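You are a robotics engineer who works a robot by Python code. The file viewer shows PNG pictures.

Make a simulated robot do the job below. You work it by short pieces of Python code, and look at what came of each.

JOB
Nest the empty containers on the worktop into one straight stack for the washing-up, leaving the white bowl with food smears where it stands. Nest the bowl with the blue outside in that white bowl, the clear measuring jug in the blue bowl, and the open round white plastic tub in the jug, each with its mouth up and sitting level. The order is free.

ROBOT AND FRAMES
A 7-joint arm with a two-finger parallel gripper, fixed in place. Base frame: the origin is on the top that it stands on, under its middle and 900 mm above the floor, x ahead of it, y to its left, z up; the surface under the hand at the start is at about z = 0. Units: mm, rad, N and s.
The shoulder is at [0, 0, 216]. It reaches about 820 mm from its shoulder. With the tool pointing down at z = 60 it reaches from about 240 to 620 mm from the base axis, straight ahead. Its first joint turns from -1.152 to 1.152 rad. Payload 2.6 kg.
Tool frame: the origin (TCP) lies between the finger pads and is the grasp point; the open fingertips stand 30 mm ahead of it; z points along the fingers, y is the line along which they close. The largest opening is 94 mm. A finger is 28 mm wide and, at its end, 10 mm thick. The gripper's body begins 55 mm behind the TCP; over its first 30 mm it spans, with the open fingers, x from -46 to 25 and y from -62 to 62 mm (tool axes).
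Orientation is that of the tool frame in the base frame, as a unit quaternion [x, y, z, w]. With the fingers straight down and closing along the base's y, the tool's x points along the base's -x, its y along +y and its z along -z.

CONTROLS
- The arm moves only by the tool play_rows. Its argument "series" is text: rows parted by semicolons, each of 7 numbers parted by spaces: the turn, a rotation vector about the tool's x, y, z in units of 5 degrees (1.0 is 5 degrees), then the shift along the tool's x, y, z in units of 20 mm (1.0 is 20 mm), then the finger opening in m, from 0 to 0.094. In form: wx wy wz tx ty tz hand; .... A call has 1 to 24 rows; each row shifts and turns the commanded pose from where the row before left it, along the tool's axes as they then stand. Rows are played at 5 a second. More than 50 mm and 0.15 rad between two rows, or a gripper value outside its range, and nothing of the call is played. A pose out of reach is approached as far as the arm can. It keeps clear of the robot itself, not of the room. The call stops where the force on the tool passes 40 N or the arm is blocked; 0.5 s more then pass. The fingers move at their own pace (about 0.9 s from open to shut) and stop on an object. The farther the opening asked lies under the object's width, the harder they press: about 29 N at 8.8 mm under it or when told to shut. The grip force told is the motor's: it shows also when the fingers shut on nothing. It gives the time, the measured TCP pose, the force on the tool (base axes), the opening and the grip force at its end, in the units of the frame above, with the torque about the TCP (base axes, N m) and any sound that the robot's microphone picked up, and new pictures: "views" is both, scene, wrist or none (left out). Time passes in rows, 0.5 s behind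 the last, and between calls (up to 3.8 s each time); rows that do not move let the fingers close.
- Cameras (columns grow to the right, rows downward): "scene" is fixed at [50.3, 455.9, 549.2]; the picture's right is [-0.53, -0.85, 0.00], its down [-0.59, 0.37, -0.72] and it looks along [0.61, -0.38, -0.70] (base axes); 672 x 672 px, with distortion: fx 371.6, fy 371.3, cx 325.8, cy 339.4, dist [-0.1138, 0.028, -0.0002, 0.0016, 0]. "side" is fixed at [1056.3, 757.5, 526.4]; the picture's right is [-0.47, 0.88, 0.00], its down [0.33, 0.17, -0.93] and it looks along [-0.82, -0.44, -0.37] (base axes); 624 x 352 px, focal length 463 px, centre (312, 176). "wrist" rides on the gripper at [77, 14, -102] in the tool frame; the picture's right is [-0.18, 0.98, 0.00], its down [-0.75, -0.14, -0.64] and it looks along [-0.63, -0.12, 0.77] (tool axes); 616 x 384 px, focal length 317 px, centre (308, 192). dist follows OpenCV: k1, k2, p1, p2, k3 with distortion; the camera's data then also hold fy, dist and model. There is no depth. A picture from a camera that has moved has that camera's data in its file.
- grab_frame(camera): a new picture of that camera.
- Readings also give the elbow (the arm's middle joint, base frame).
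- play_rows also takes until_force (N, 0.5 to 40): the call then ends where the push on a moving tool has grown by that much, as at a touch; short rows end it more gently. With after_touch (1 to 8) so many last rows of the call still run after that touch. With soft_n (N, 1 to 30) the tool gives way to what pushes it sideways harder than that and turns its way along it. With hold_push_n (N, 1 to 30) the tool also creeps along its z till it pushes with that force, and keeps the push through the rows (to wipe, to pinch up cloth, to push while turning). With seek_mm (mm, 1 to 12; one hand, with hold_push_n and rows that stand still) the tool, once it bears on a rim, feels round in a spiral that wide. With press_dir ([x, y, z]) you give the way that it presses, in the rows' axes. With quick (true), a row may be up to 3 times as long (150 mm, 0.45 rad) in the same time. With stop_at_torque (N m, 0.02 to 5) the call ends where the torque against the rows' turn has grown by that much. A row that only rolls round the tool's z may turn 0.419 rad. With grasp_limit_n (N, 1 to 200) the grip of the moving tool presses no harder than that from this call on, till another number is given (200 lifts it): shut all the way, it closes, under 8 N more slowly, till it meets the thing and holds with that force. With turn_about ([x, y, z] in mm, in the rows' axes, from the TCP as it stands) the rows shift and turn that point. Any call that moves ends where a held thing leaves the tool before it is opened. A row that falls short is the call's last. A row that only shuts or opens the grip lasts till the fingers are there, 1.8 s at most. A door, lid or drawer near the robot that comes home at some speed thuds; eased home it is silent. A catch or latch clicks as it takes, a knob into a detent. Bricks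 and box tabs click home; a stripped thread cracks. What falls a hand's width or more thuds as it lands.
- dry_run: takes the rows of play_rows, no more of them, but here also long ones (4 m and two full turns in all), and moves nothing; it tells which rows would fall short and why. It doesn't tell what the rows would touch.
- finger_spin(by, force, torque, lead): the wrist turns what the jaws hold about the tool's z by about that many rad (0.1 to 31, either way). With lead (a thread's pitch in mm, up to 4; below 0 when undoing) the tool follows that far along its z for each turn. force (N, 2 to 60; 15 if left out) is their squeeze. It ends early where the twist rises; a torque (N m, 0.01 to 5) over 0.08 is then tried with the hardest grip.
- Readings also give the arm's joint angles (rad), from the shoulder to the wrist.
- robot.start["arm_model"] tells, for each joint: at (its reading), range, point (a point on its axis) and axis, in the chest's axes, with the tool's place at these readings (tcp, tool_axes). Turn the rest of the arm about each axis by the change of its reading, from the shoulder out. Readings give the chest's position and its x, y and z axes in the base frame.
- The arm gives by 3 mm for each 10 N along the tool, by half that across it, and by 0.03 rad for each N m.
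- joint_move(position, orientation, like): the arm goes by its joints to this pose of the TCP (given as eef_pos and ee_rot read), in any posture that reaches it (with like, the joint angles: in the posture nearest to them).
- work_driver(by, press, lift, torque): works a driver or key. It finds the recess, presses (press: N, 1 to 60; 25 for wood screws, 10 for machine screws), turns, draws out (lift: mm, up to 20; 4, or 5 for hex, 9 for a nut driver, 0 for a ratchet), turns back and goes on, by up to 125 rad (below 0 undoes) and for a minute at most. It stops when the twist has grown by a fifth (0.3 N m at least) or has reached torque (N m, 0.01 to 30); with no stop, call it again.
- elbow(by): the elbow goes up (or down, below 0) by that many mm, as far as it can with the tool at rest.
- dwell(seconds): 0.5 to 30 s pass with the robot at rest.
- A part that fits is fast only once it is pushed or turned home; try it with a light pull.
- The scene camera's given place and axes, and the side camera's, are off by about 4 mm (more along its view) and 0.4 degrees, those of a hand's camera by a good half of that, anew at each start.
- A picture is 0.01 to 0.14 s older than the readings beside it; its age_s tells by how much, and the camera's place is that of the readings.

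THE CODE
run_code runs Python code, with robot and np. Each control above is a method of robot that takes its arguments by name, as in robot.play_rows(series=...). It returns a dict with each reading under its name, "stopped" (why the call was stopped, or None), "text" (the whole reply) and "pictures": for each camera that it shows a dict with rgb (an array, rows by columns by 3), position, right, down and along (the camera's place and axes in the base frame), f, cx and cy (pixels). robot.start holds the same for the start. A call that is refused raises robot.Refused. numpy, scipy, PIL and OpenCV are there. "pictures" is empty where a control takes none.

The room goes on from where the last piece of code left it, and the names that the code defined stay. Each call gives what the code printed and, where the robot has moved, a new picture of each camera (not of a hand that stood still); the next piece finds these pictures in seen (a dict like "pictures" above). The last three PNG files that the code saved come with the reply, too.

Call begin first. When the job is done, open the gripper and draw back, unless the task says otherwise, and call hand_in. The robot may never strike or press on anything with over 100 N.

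Request:
begin()

```text
The code runs in /workdir/runs/start0.
t: 0.0
eef_pos: [240.6, 302.0, 361.7]
ee_rot: [0.0, 1.0, 0.0, 0.0]
force: [-1.0, -0.2, 0.0]
ft_torque: [0.0, 0.02, 0.0]
width: 93.9
gripper_force: 0.0
joint angles: [-0.864, 0.166, 0.044, 1.353, -0.661, 1.986, 0.251]
elbow: [52.9, 60.4, 518.4]
chest position: [-0.2, -0.1, 215.7]
chest axes: [[1.0, -0.0002, 0.0], [0.0002, 1.0, 0.0], [0.0, 0.0, 1.0]]
at 0 s; pictures: scene, wrist, side
```

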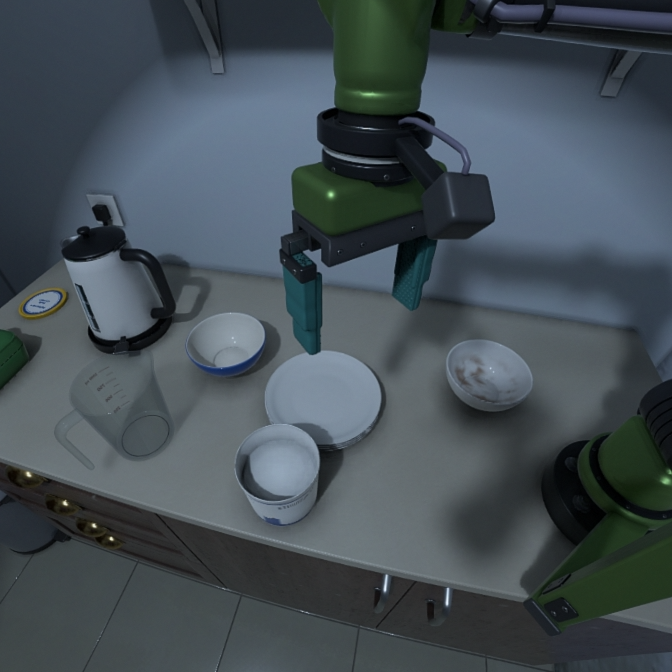

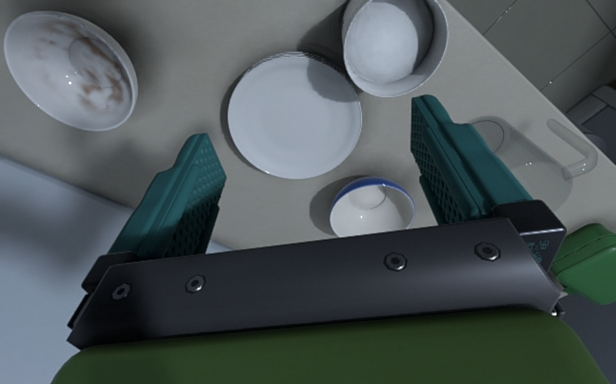

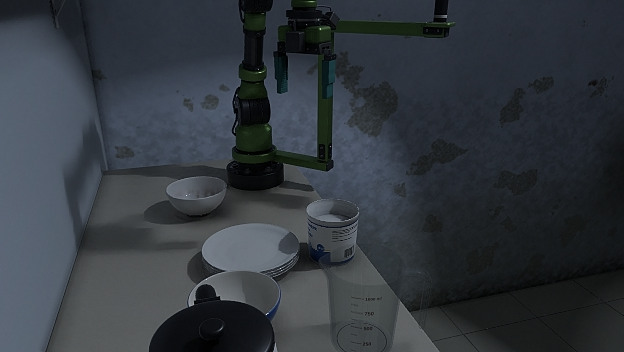

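```python
import numpy as np, cv2
from PIL import Image
S=robot.start
for k,v in S.items():
    if k!='pictures': print(k, v)
for c,p in S['pictures'].items():
    print(c,{k:(v if k!='rgb' else v.shape) for k,v in p.items()})
def up(img,box,s,name,g=1.0):
    x0,y0,x1,y1=box
    im=img[y0:y1,x0:x1]
    im=(255*(im/255.)**g).astype(np.uint8)
    im=cv2.resize(im,None,fx=s,fy=s,interpolation=cv2.INTER_CUBIC)
    Image.fromarray(im).save(name)
up(S['pictures']['scene']['rgb'],(30,280,400,550),3,'a.png',0.8)
up(S['pictures']['side']['rgb'],(130,150,450,352),4,'b.png',0.6)
up(S['pictures']['wrist']['rgb'],(0,0,616,300),2,'c.png',0.8)
```

```text
stopped None
text t: 0.0
eef_pos: [240.6, 302.0, 361.7]
ee_rot: [0.0, 1.0, 0.0, 0.0]
force: [-1.0, -0.2, 0.0]
ft_torque: [0.0, 0.02, 0.0]
width: 93.9
gripper_force: 0.0
joint angles: [-0.864, 0.166, 0.044, 1.353, -0.661, 1.986, 0.251]
elbow: [52.9, 60.4, 518.4]
chest position: [-0.2, -0.1, 215.7]
chest axes: [[1.0, -0.0002, 0.0], [0.0002, 1.0, 0.0], [0.0, 0.0, 1.0]]
t 0.0
eef_pos [240.6, 302.0, 361.7]
ee_rot [0.0, 1.0, 0.0, 0.0]
force [-1.0, -0.2, 0.0]
ft_torque [0.0, 0.02, 0.0]
width 93.9
gripper_force 0.0
joint angles [-0.864, 0.166, 0.044, 1.353, -0.661, 1.986, 0.251]
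elbow [52.9, 60.4, 518.4]
chest position [-0.2, -0.1, 215.7]
chest axes [[1.0, -0.0002, 0.0], [0.0002, 1.0, 0.0], [0.0, 0.0, 1.0]]
arm_model {'at': [-0.86324, 0.16563, 0.04346, 1.35263, -0.66183, 1.98653, 0.2515], 'range': [[-1.11701, 1.11701], [-1.46608, 2.05949], [-2.56563, 2.56563], [0.03491, 2.56563], [-2.86234, 2.86234], [-2.86234, 2.86234], [-3.00197, 3.00197]], 'point': [[0.0, 0.0, -116.0], [0.0, 0.0, 0.0], [10.0, 11.7, 91.7], [50.1, 60.5, 301.2], [110.5, 137.1, 334.2], [240.4, 302.8, 345.3], [240.4, 302.8, 280.3]], 'axis': [[0.0, 0.0, -1.0], [-0.76, 0.6499, 0.0], [0.1072, 0.1254, 0.9863], [-0.7871, 0.6167, 0.0072], [0.6162, 0.7858, 0.0526], [-0.2152, 0.8387, -0.5002], [0.0001, 0.0, -1.0]], 'slides': [False, False, False, False, False, False, False], 'tcp': [240.4, 302.8, 145.3], 'tool_axes': [[-1.0, 0.0002, -0.0001], [0.0002, 1.0, 0.0], [0.0001, 0.0, -1.0]]}
scene {'position': array([ 50.3, 455.9, 549.2]), 'right': array([-0.5318, -0.8469,  0.    ]), 'down': array([-0.5908,  0.371 , -0.7164]), 'along': array([ 0.6067, -0.381 , -0.6977]), 'f': 371.6, 'cx': 325.8, 'cy': 339.4, 'fy': 371.3, 'dist': array([-0.1138,  0.028 , -0.0002,  0.0016,  0.    ]), 'model': 'radial', 'age_s': 0.094, 'rgb': (672, 672, 3)}
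wrist {'position': array([164.5, 316.6, 462.2]), 'right': array([ 1.846e-01,  9.828e-01, -5.000e-04]), 'down': array([ 0.7538, -0.1414,  0.6416]), 'along': array([ 0.6306, -0.1189, -0.767 ]), 'f': 316.8, 'cx': 308.0, 'cy': 192.0, 'age_s': 0.094, 'rgb': (384, 616, 3)}
side {'position': array([1056.3,  757.5,  526.4]), 'right': array([-0.4709,  0.8822,  0.    ]), 'down': array([ 0.3268,  0.1745, -0.9288]), 'along': array([-0.8194, -0.4374, -0.3705]), 'f': 463.3, 'cx': 312.0, 'cy': 176.0, 'age_s': 0.091, 'rgb': (352, 624, 3)}
at 0 s; pictures: a.png, b.png, c.png
```

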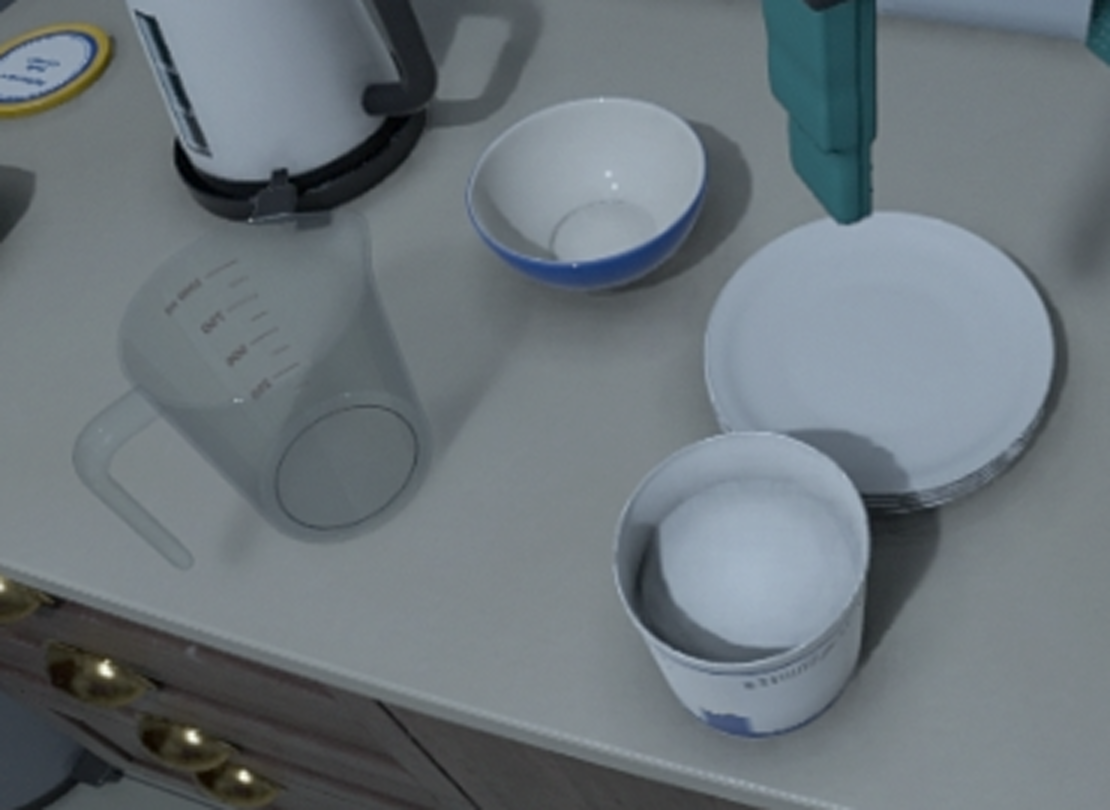

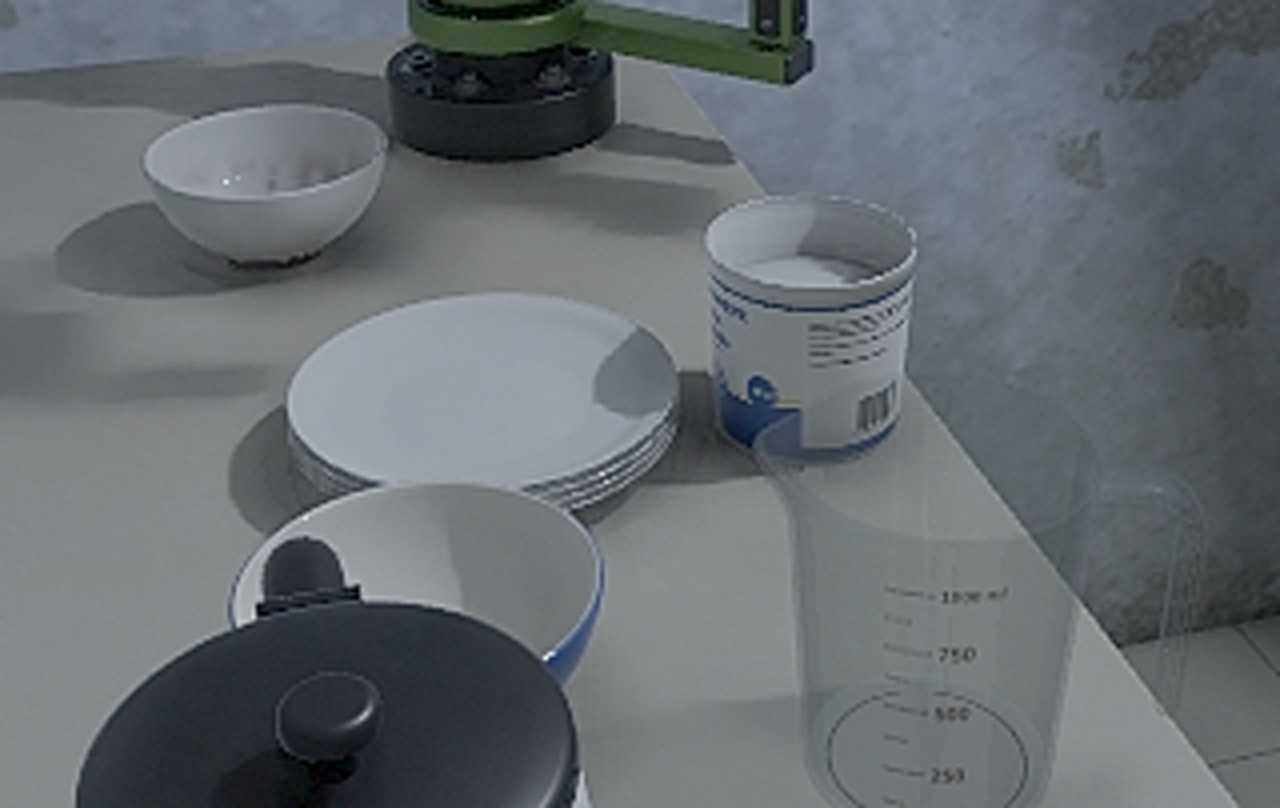

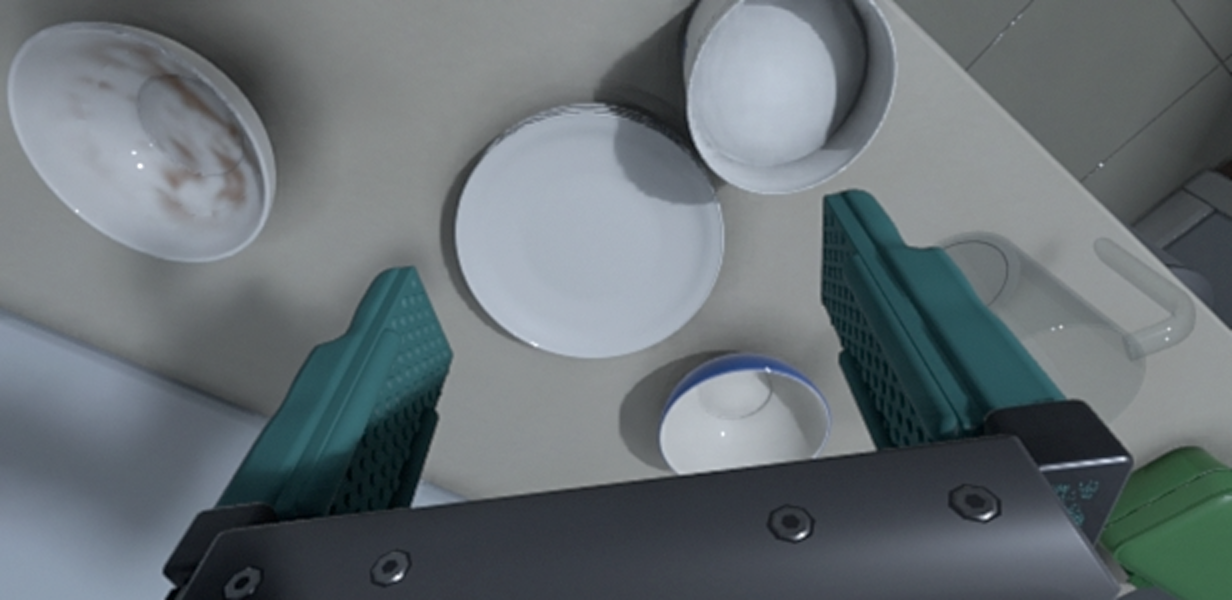

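```python
from scipy.spatial.transform import Rotation as Rot
from scipy.optimize import least_squares
def proj(cam,P):
    P=np.atleast_2d(np.array(P,float))-cam['position']
    x=P@cam['right']; y=P@cam['down']; z=P@cam['along']
    x=x/z;y=y/z
    if 'dist' in cam and cam['dist'] is not None:
        k1,k2,p1,p2,k3=cam['dist']
        r2=x*x+y*y; d=1+k1*r2+k2*r2**2+k3*r2**3
        x,y=x*d+2*p1*x*y+p2*(r2+2*x*x), y*d+p1*(r2+2*y*y)+2*p2*x*y
    return np.stack([cam['cx']+cam['f']*x,cam['cy']+cam.get('fy',cam['f'])*y],1)
def ray(cam,uv):
    uv=np.atleast_2d(np.array(uv,float))
    K=np.array([[cam['f'],0,cam['cx']],[0,cam.get('fy',cam['f']),cam['cy']],[0,0,1]])
    d=cam.get('dist',None)
    if d is None: d=np.zeros(5)
    n=cv2.undistortPointsIter(uv.reshape(-1,1,2),K,np.array(d,float),None,None,(cv2.TERM_CRITERIA_COUNT,50,0)).reshape(-1,2) if hasattr(cv2,'undistortPointsIter') else cv2.undistortPoints(uv.reshape(-1,1,2),K,np.array(d,float)).reshape(-1,2)
    r=n[:,:1]*cam['right']+n[:,1:]*cam['down']+cam['along']
    return r/np.linalg.norm(r,axis=1,keepdims=True)
def onz(cam,uv,z):
    r=ray(cam,uv); t=(z-cam['position'][2])/r[:,2]
    return cam['position']+r*t[:,None]
def tri(obs):
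    A=np.zeros((3,3));b=np.zeros(3)
    for cam,uv in obs:
        r=ray(cam,uv)[0]; M=np.eye(3)-np.outer(r,r); A+=M;b+=M@cam['position']
    return np.linalg.solve(A,b)
def fitcirc(obs,x0):
    def res(p):
        o=[]
        for cam,uv in obs:
            C=circ(p[:3],p[3],720); q=proj(cam,C)
            for u in np.array(uv,float):
                d=np.linalg.norm(q-u,axis=1); i=d.argmin()
                t=q[(i+1)%720]-q[i-1]; t/=np.linalg.norm(t)
                e=u-q[i]; o.append(t[0]*e[1]-t[1]*e[0])
        return np.array(o)
    r=least_squares(res,x0,diff_step=None,loss='soft_l1')
    return r.x.round(1), np.sqrt(np.mean(r.fun**2)).round(2)
def circ(c,r,n=180):
    a=np.linspace(0,2*np.pi,n,endpoint=False)
    return np.stack([c[0]+r*np.cos(a),c[1]+r*np.sin(a),np.full(n,c[2])],1)
P0=S['pictures']
def unc(pts,box,s): return (np.array(pts,float)+0.5)/s-0.5+np.array(box[:2])
A=lambda p:unc(p,(30,280),3); B=lambda p:unc(p,(130,150),4); C=lambda p:unc(p,(0,0),2)
# tub rim
print('tub',fitcirc([(P0['scene'],A([(615,550),(745,432),(868,540),(760,665),(660,645),(660,465),(835,460),(835,625)])),(P0['side'],B([(706,242),(810,196),(917,245),(815,289),(745,205),(880,208),(745,279),(880,280)])),(P0['wrist'],C([(688,90),(775,193),(897,70),(860,150),(715,165)]))],[250,300,110,55]))
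print('blue',fitcirc([(P0['scene'],A([(468,200),(605,97),(708,170),(575,264),(520,122),(680,115),(660,235),(495,243)])),(P0['side'],B([(232,600),(430,484),(604,575),(320,505),(540,503),(580,630)])),(P0['wrist'],C([(659,435),(750,368),(830,425),(690,385),(805,385)]))],[500,300,60,65]))
print('white',fitcirc([(P0['scene'],[(446,360),(478,339),(532,378),(500,403),(463,389),(515,351)]),(P0['side'],B([(143,162),(280,104),(388,142),(250,198),(190,118),(340,180)])),(P0['wrist'],C([(9,90),(70,22),(200,262),(270,200),(200,68),(78,212)]))],[250,0,60,65]))
up(P0['scene']['rgb'],(220,410,340,540),8,'a.png',0.8)
up(P0['side']['rgb'],(290,185,380,275),10,'b.png',0.6)
up(P0['wrist']['rgb'],(330,0,470,110),8,'c.png',0.8)
```

```text
tub (array([276.9, 388.2, 108.4,  54.2]), np.float64(0.95))
blue (array([567.5, 352.3,  70.5,  74.4]), np.float64(1.17))
white (array([251.2,   2.6,  73. ,  73.4]), np.float64(2.05))
at 0 s; pictures: a.png, b.png, c.png
```

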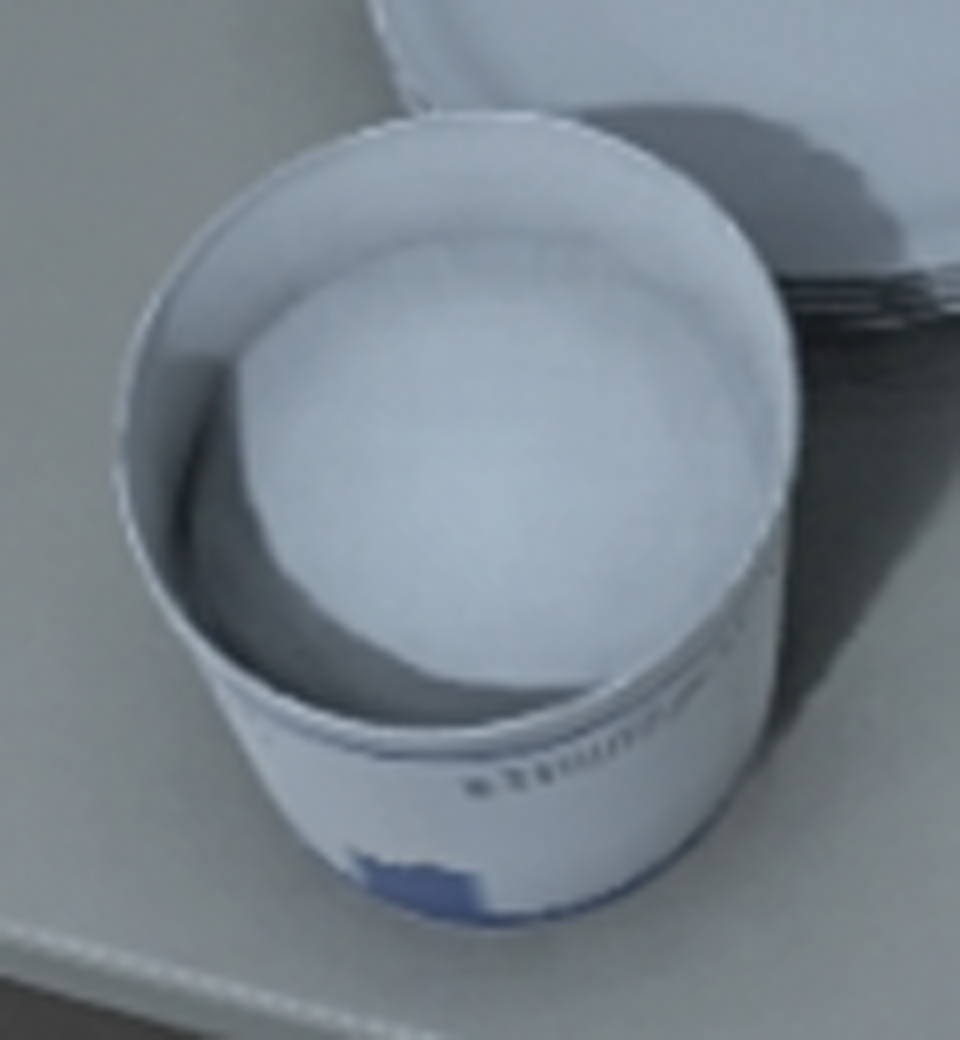

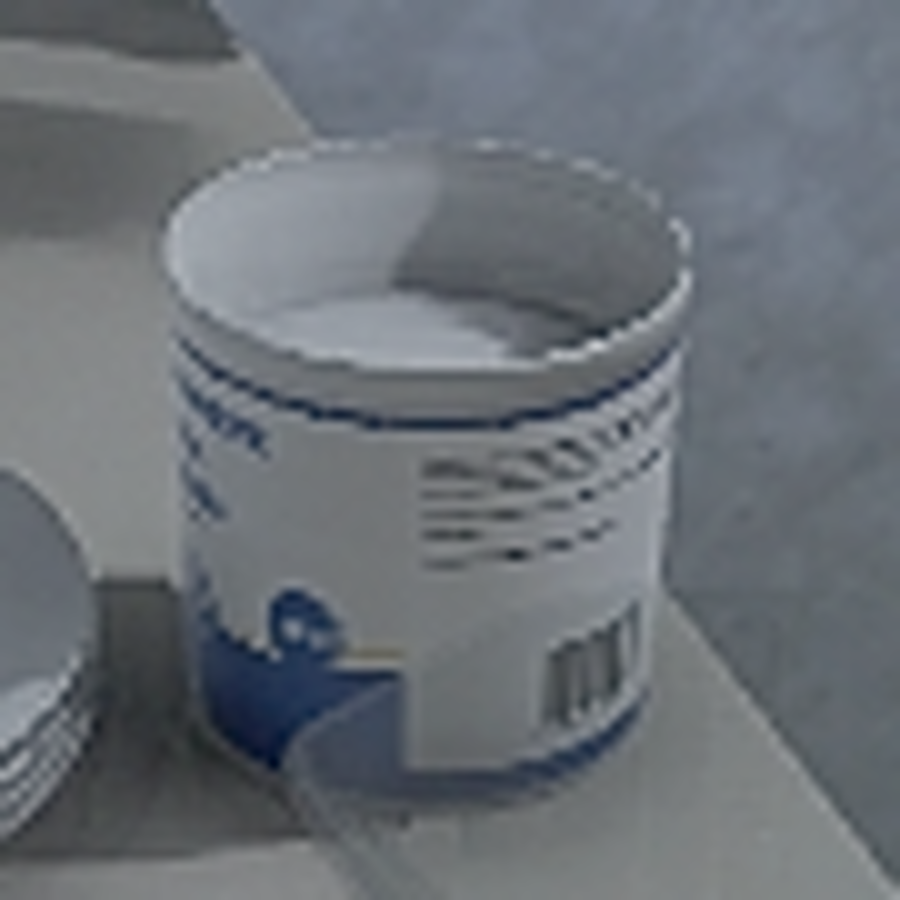

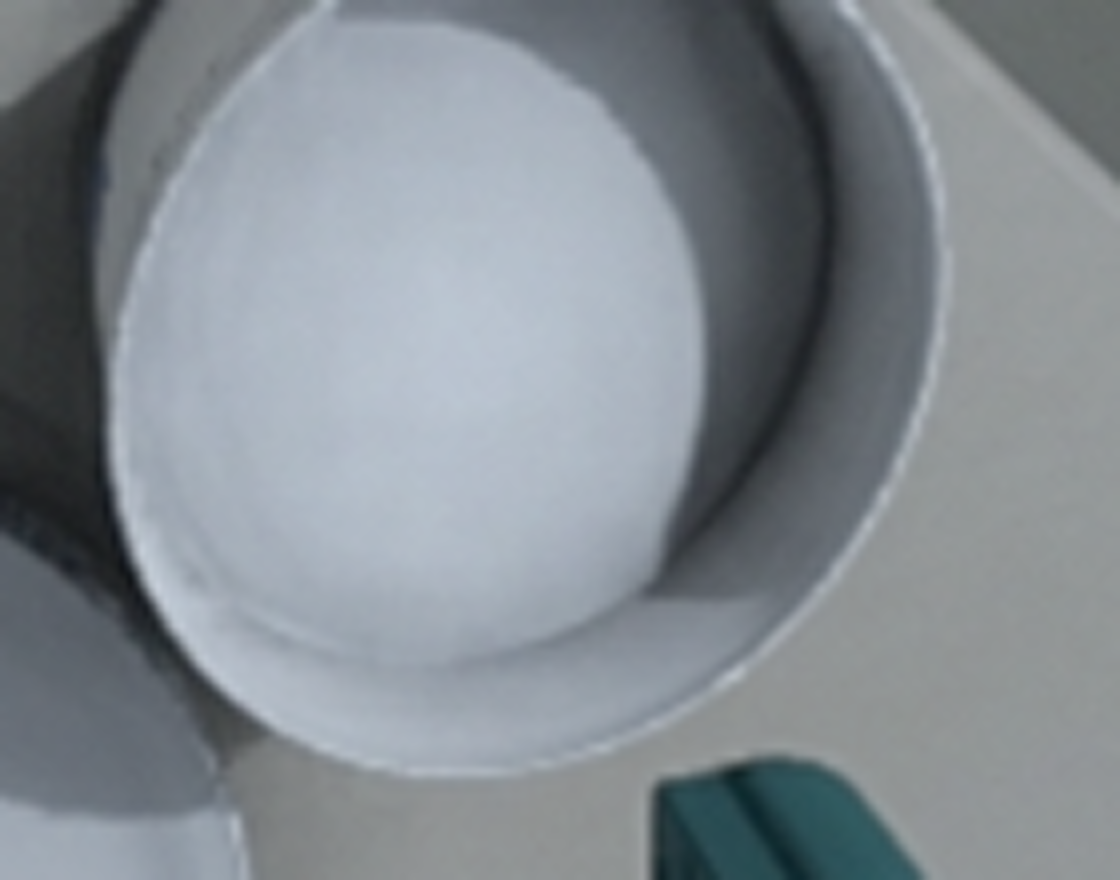

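```python
A2=lambda p:unc(p,(220,410),8); B2=lambda p:unc(p,(290,185),10); C2=lambda p:unc(p,(330,0),8)
print('tub inner level',fitcirc([(P0['scene'],A2([(180,520),(215,400),(300,295),(480,232),(620,258),(720,335)])),(P0['side'],B2([(280,305),(400,288),(500,292),(600,320)])),(P0['wrist'],C2([(770,20),(828,200),(780,420),(665,570),(450,665),(250,615)]))],[277,388,80,50]))
print('jug bottom ring',fitcirc([(P0['scene'],A([(276,485),(365,405),(418,445),(325,528),(305,430),(390,500)])),(P0['side'],B([(828,752),(920,692),(1027,765),(860,705),(995,715)])),(P0['wrist'],C([(965,241),(1008,272),(995,300)]))],[520,540,3,45]))
print('jug rim',fitcirc([(P0['scene'],A([(120,340),(150,280),(200,240),(135,385),(180,405),(238,402)])),(P0['side'],B([(1100,470),(970,541),(1060,515),(880,522),(960,385),(1060,415)])),(P0['wrist'],C([(1143,370),(1130,405),(1058,327)]))],[520,540,160,60]))
print('plates',fitcirc([(P0['scene'],A([(705,360),(880,212),(1055,350),(900,493),(1000,455),(760,250)])),(P0['side'],B([(287,400),(490,293),(678,385),(570,478),(340,465)])),(P0['wrist'],C([(456,235),(590,357),(724,235),(590,112)]))],[400,280,30,90]))
print('kettle knob',tri([(P0['scene'],(83,230)),(P0['side'],B([(328,712)]))]))
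print('lid',onz(P0['scene'],[(43,302),(20,310),(67,293)],5))
print('green',onz(P0['scene'],[(28,358),(0,390)],0))
print('wall',onz(P0['scene'],[(636,330),(420,298),(170,264),(62,258)],0))
print('edge',onz(P0['scene'],[(0,462),(160,512),(520,598)],0))
up(P0['scene']['rgb'],(0,170,230,480),4,'a.png',0.8)
up(P0['scene']['rgb'],(400,290,672,672),3,'b.png',0.6)
up(P0['side']['rgb'],(0,0,624,352),2,'c.png',0.55)
```

```text
tub inner level (array([277.5, 387.2,  75.9,  50.3]), np.float64(0.58))
jug bottom ring (array([490.7, 545.1,   3.3,  40.3]), np.float64(0.74))
jug rim (array([490.1, 545. , 147.2,  58. ]), np.float64(1.29))
plates (array([382.1, 255.2,  42.3,  98.8]), np.float64(0.89))
kettle knob [799.62059764 516.00784556 243.00147406]
lid [[1019.2528526   693.34949886    5.        ]
 [1017.99837867  749.06163304    5.        ]
 [1024.02290754  633.3846426     5.        ]]
green [[821.99678753 733.26922484   0.        ]
 [752.88054297 788.89066951   0.        ]]
wall [[ 168.33676775 -475.6288945     0.        ]
 [ 528.38110279 -112.66213484    0.        ]
 [1010.64746427  362.27109942    0.        ]
 [1239.76015769  636.92427506    0.        ]]
edge [[569.63917526 784.95819535   0.        ]
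 [347.97532161 559.58733911   0.        ]
 [-11.75393151 199.0605428    0.        ]]
at 0 s; pictures: a.png, b.png, c.png
```

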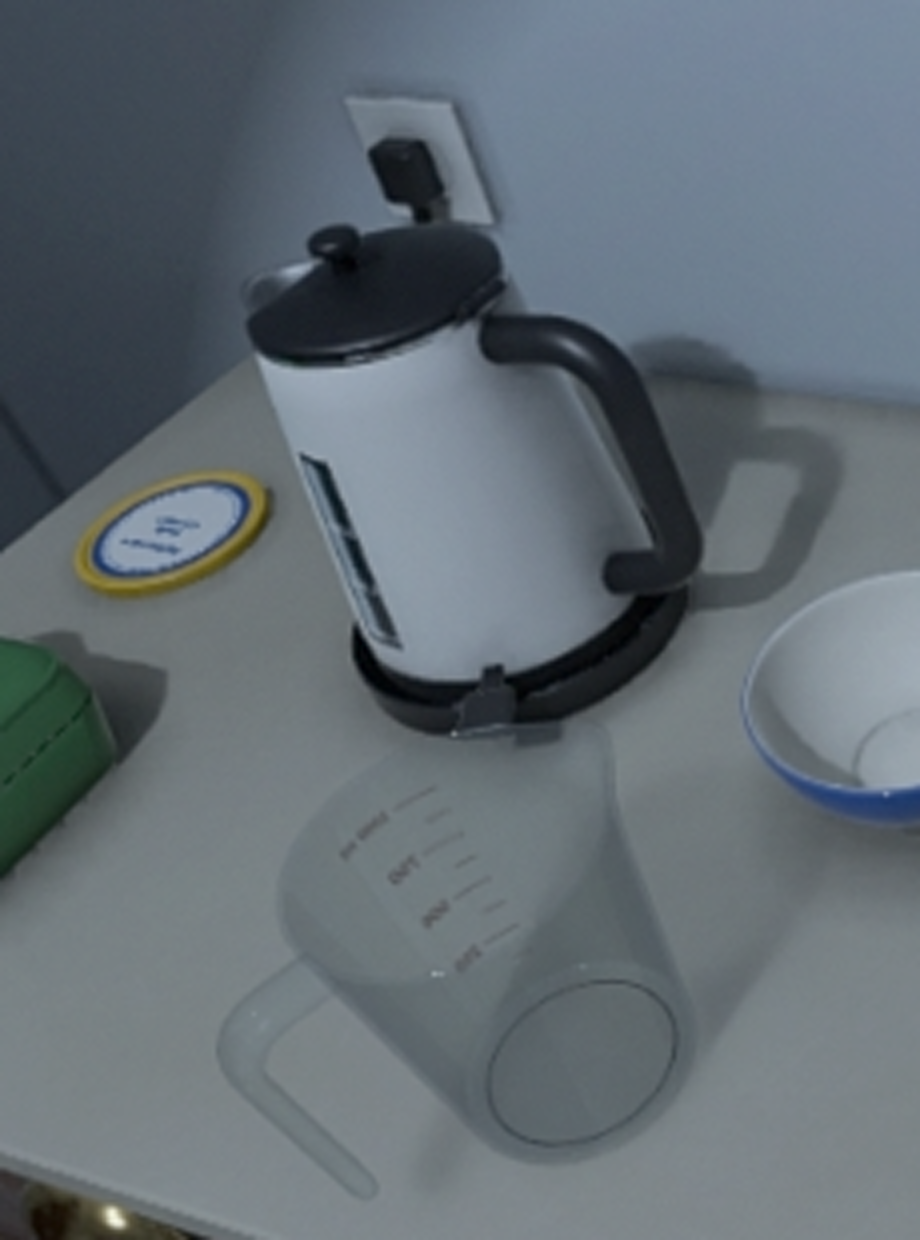

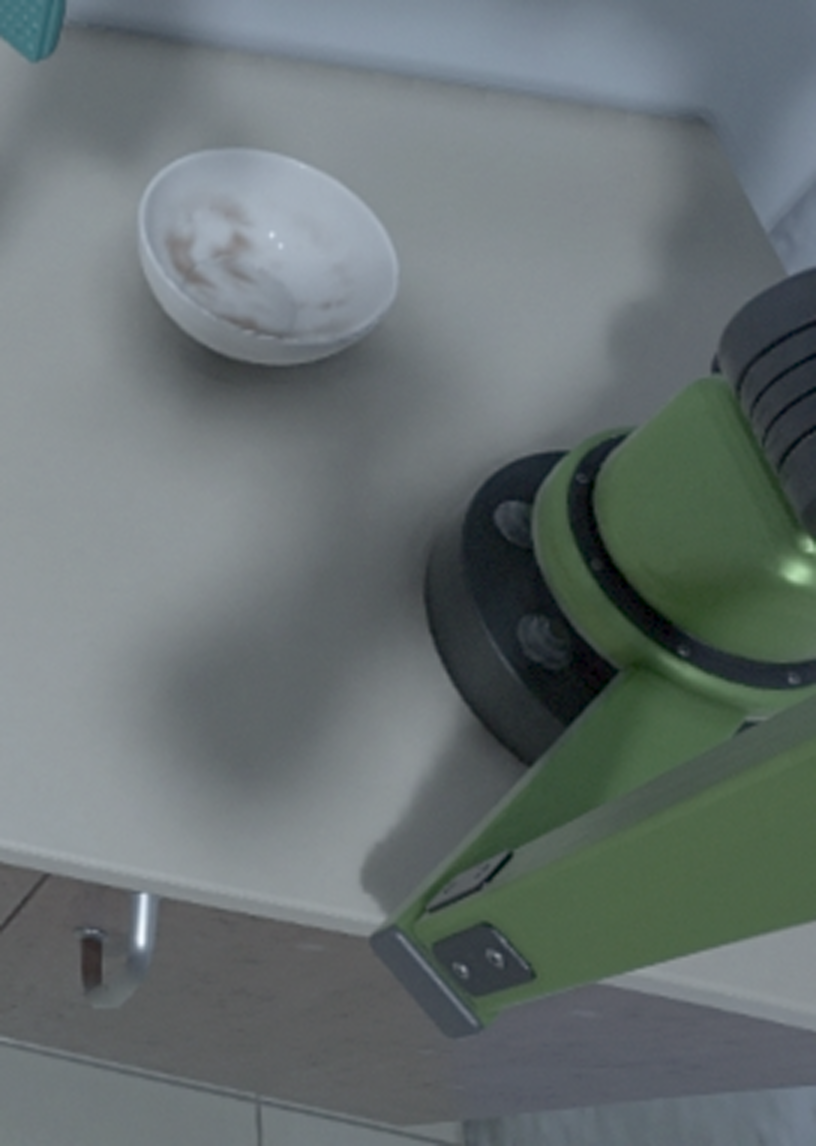

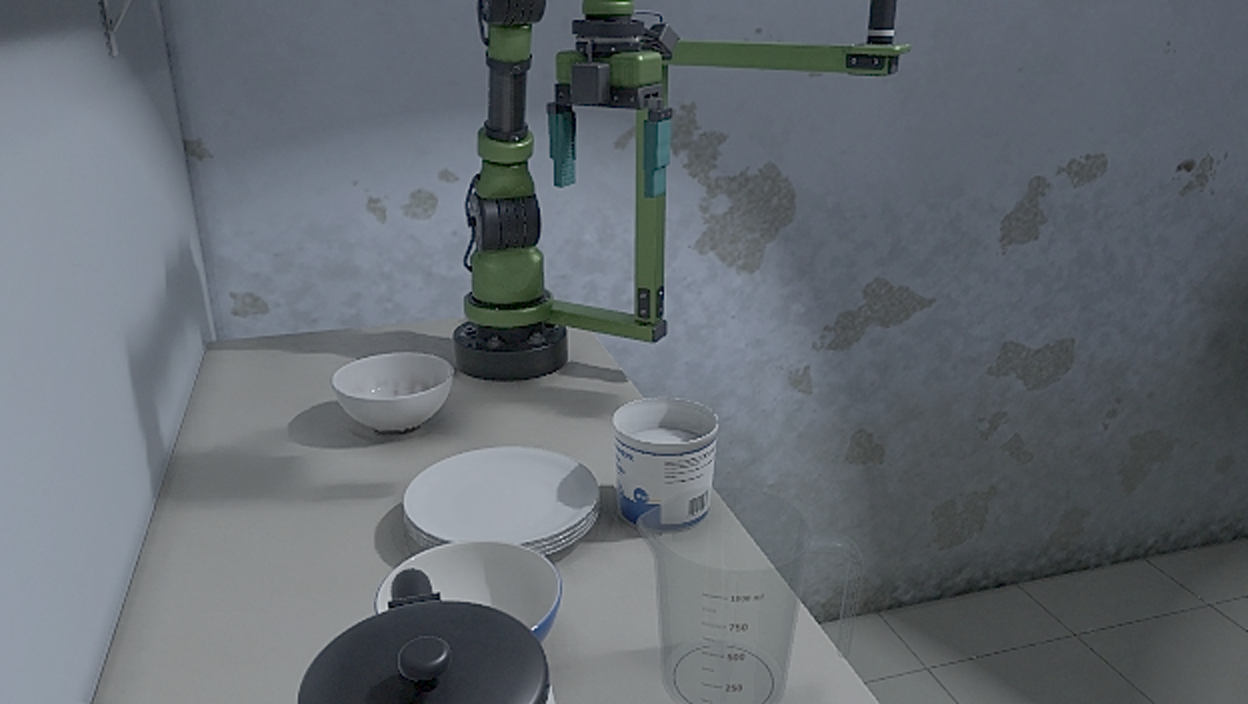

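```python
def onplane(cam,uv,n,d):
    r=ray(cam,uv); n=np.array(n,float); t=(d-cam['position']@n)/(r@n); return cam['position']+r*t[:,None]
print('brackets',onplane(P0['scene'],[(218,72),(608,95),(200,0)],[1,-1,0],643))
print('handle top',tri([(P0['scene'],A([(95,440)])),(P0['side'],B([(1185,495)])),(P0['wrist'],C([(1182,322)]))]))
print('handle tip',tri([(P0['scene'],A([(185,562)])),(P0['wrist'],C([(1102,245)]))]))
print('spout',tri([(P0['scene'],A([(360,215)])),(P0['side'],B([(756,445)]))]))
ST={'r':S}
def pose():
    r=ST['r']; return np.array(r['eef_pos'],float), Rot.from_quat(r['ee_rot'])
def show(r):
    print({k:r.get(k) for k in ['t','eef_pos','ee_rot','force','ft_torque','width','gripper_force','stopped']}, r.get('joint angles'))
    extra=[l for l in r['text'].split('\n') if not any(l.startswith(k) for k in ['t:','eef_pos','ee_rot','force:','ft_torque','width','gripper_force','joint angles','elbow','chest'])]
    if extra: print('  ',extra)
def mkrows(p0,R0,wps,hand,step=25,astep=0.1):
    rows=[];p,R=p0.copy(),R0
    for (p1,R1) in wps:
        p1=np.array(p1,float)
        if R1 is None: R1=R
        rv=(R.inv()*R1).as_rotvec()
        n=int(max(1,np.ceil(np.linalg.norm(p1-p)/step),np.ceil(np.linalg.norm(rv)/astep)))
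        dp=(p1-p)/n
        for i in range(n):
            t=R.inv().apply(dp)/20; w=rv/n/np.radians(5)
            rows.append(' '.join('%.4f'%v for v in list(w)+list(t)+[hand]))
            R=R*Rot.from_rotvec(rv/n); p=p+dp
    return rows
HAND={'w':0.094}
def play(rows,**kw):
    r=robot.play_rows(series='; '.join(rows),**kw); ST['r']=r; return r
def move(p1,R1=None,step=25,astep=0.1,hand=None,quiet=False,**kw):
    if hand is not None: HAND['w']=hand
    p0,R0=pose()
    rows=mkrows(p0,R0,[(p1,R1)],HAND['w'],step,astep)
    for i in range(0,len(rows),24):
        r=play(rows[i:i+24],**kw)
        if r['stopped']: break
    if not quiet: show(r)
    return r
def dry(wps,step=100,astep=0.5):
    p0,R0=pose(); rows=mkrows(p0,R0,wps,HAND['w'],step,astep)
    r=robot.dry_run(series='; '.join(rows)); print(len(rows),r['text']); return r
def Rdown(yaw):  # yaw (deg) about base z from the start orientation
    return Rot.from_euler('z',yaw,degrees=True)*Rot.from_quat([0,1,0,0])
def grab(c):
    r=robot.grab_frame(camera=c); return r['pictures'][c]
dry([([300,330,300],Rdown(45))])
r=move([300,330,300],Rdown(45))
```

```text
brackets [[ 839.81548243  196.81548243  455.70176054]
 [ 368.15076867 -274.84923133  453.97768596]
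 [ 849.88020069  206.88020069  563.94325034]]
handle top [455.11873086 626.55743191 132.67242563]
handle tip [448.75080392 628.25831097  37.12488243]
spout [520.15988316 481.48243477 148.1980563 ]
2 every row is in reach
{'t': 2.1, 'eef_pos': [300.3, 330.5, 299.1], 'ee_rot': [-0.383, 0.924, 0.0, -0.001], 'force': [-0.2, 0.6, -0.2], 'ft_torque': [0.02, -0.03, -0.01], 'width': 93.9, 'gripper_force': 0.1, 'stopped': None} [-0.747, 0.361, 0.12, 1.292, -0.604, 1.801, -0.485]
   ["joints allow a turn about the tool's z of: [3.491, -2.618]"]
at 2 s; pictures: scene, wrist, side
```

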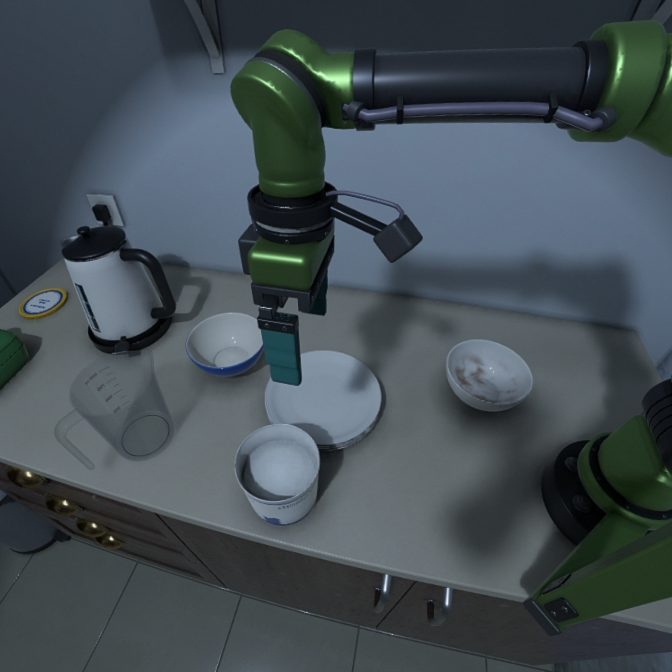

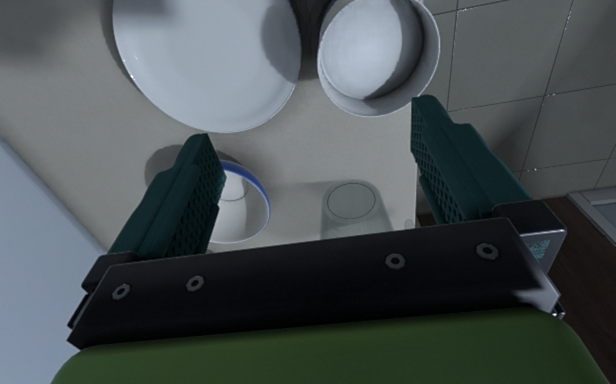

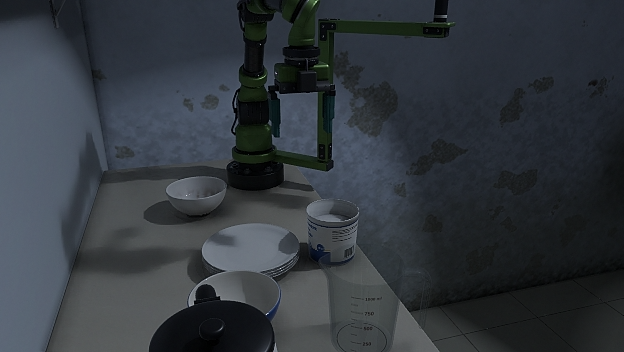

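```python
VIEWS=[]
VIEWS.append(seen['wrist'])
r=move([272,383,200],Rdown(45))
w=grab('wrist'); VIEWS.append(w)
up(w['rgb'],(150,0,480,260),4,'a.png',0.8)
```

```text
{'t': 3.6, 'eef_pos': [271.8, 384.0, 202.6], 'ee_rot': [-0.381, 0.925, 0.001, -0.002], 'force': [0.7, 0.2, 0.2], 'ft_torque': [0.02, 0.03, 0.02], 'width': 93.9, 'gripper_force': 0.2, 'stopped': None} [-0.843, 0.489, 0.159, 1.421, -0.503, 1.47, -0.199]
   ["joints allow a turn about the tool's z of: [3.316, -2.967]"]
at 4 s; pictures: scene, wrist, side, a.png
```

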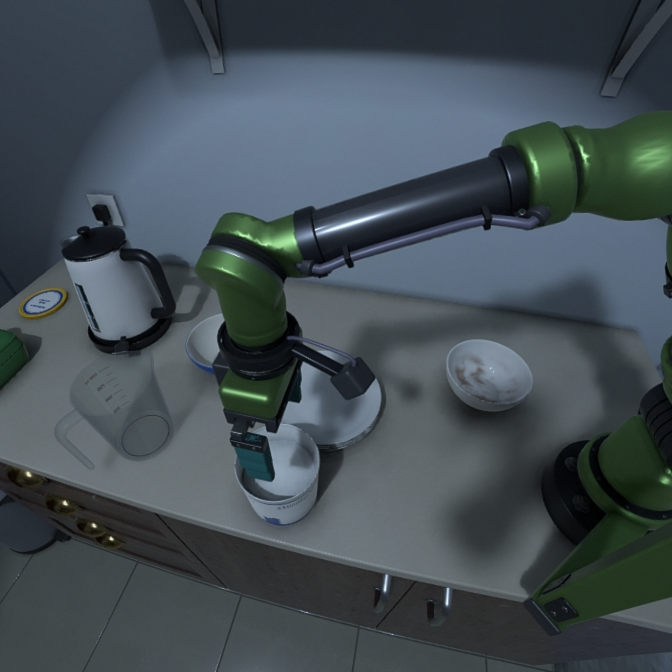

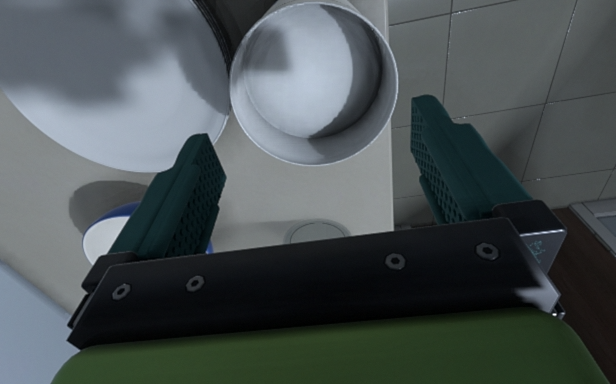

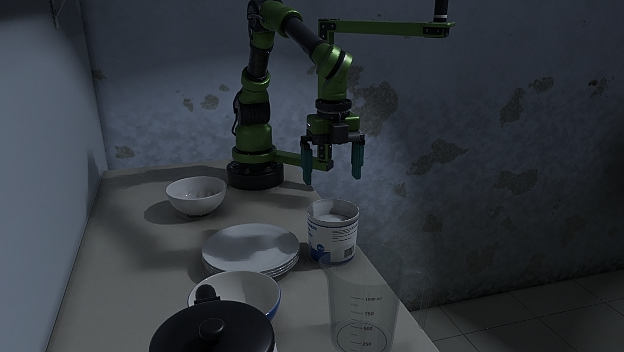

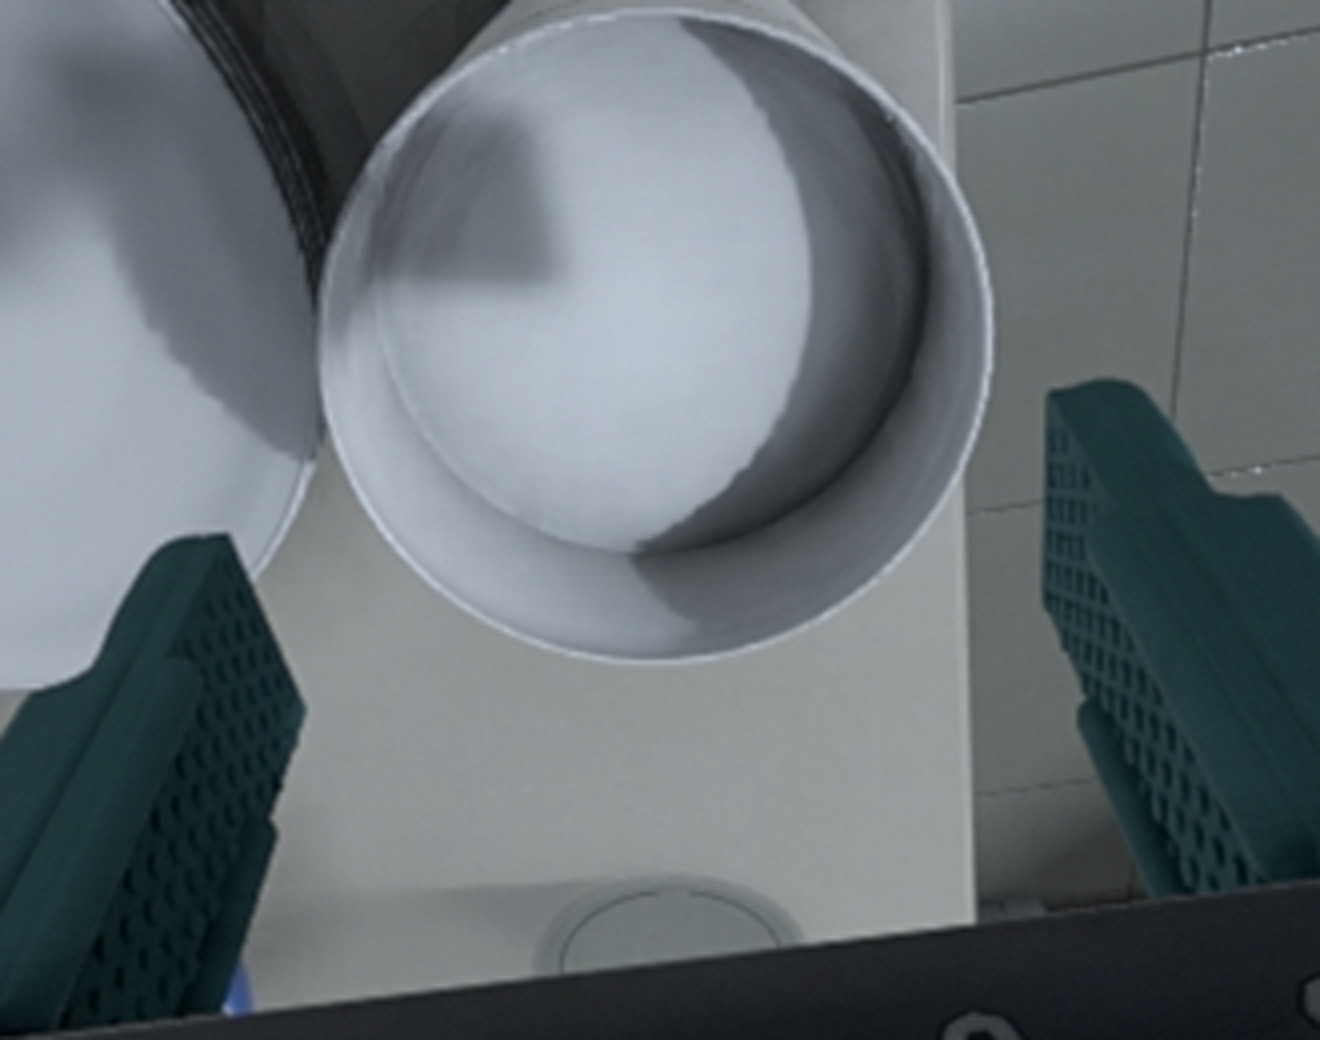

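```python
def Rtilt(yaw,tilt):  # fingers lean outward (toward heading yaw) by tilt deg
    return Rot.from_euler('z',yaw,degrees=True)*Rot.from_euler('y',-tilt,degrees=True)*Rot.from_quat([0,1,0,0])
print(Rtilt(48,25).as_matrix().round(2))
dry([([300,370,270],Rdown(45)),([420,465,270],Rtilt(48,25))])
move([300,370,270],Rdown(45)); r=move([420,465,270],Rtilt(48,25))
w=grab('wrist'); VIEWS.append(w); WJ1=w
up(w['rgb'],(150,0,480,260),4,'a.png',0.8)
```

```text
[[-0.61 -0.74  0.28]
 [-0.67  0.67  0.31]
 [-0.42  0.   -0.91]]
3 every row is in reach
{'t': 4.6, 'eef_pos': [301.4, 370.5, 269.6], 'ee_rot': [-0.382, 0.924, -0.002, 0.002], 'force': [-0.3, 0.0, 0.5], 'ft_torque': [0.02, 0.0, -0.03], 'width': 93.9, 'gripper_force': 0.2, 'stopped': None} [-0.801, 0.473, 0.138, 1.222, -0.606, 1.745, -0.389]
   ["joints allow a turn about the tool's z of: [3.491, -2.793]"]
{'t': 6.5, 'eef_pos': [417.0, 462.6, 269.3], 'ee_rot': [-0.399, 0.891, 0.089, 0.199], 'force': [-0.1, 0.0, -0.4], 'ft_torque': [-0.01, 0.03, 0.03], 'width': 93.9, 'gripper_force': 0.1, 'stopped': None} [-0.764, 0.74, 0.164, 0.85, -0.504, 1.323, -0.319]
   ["joints allow a turn about the tool's z of: [3.491, -2.793]"]
at 6 s; pictures: scene, wrist, side, a.png
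```

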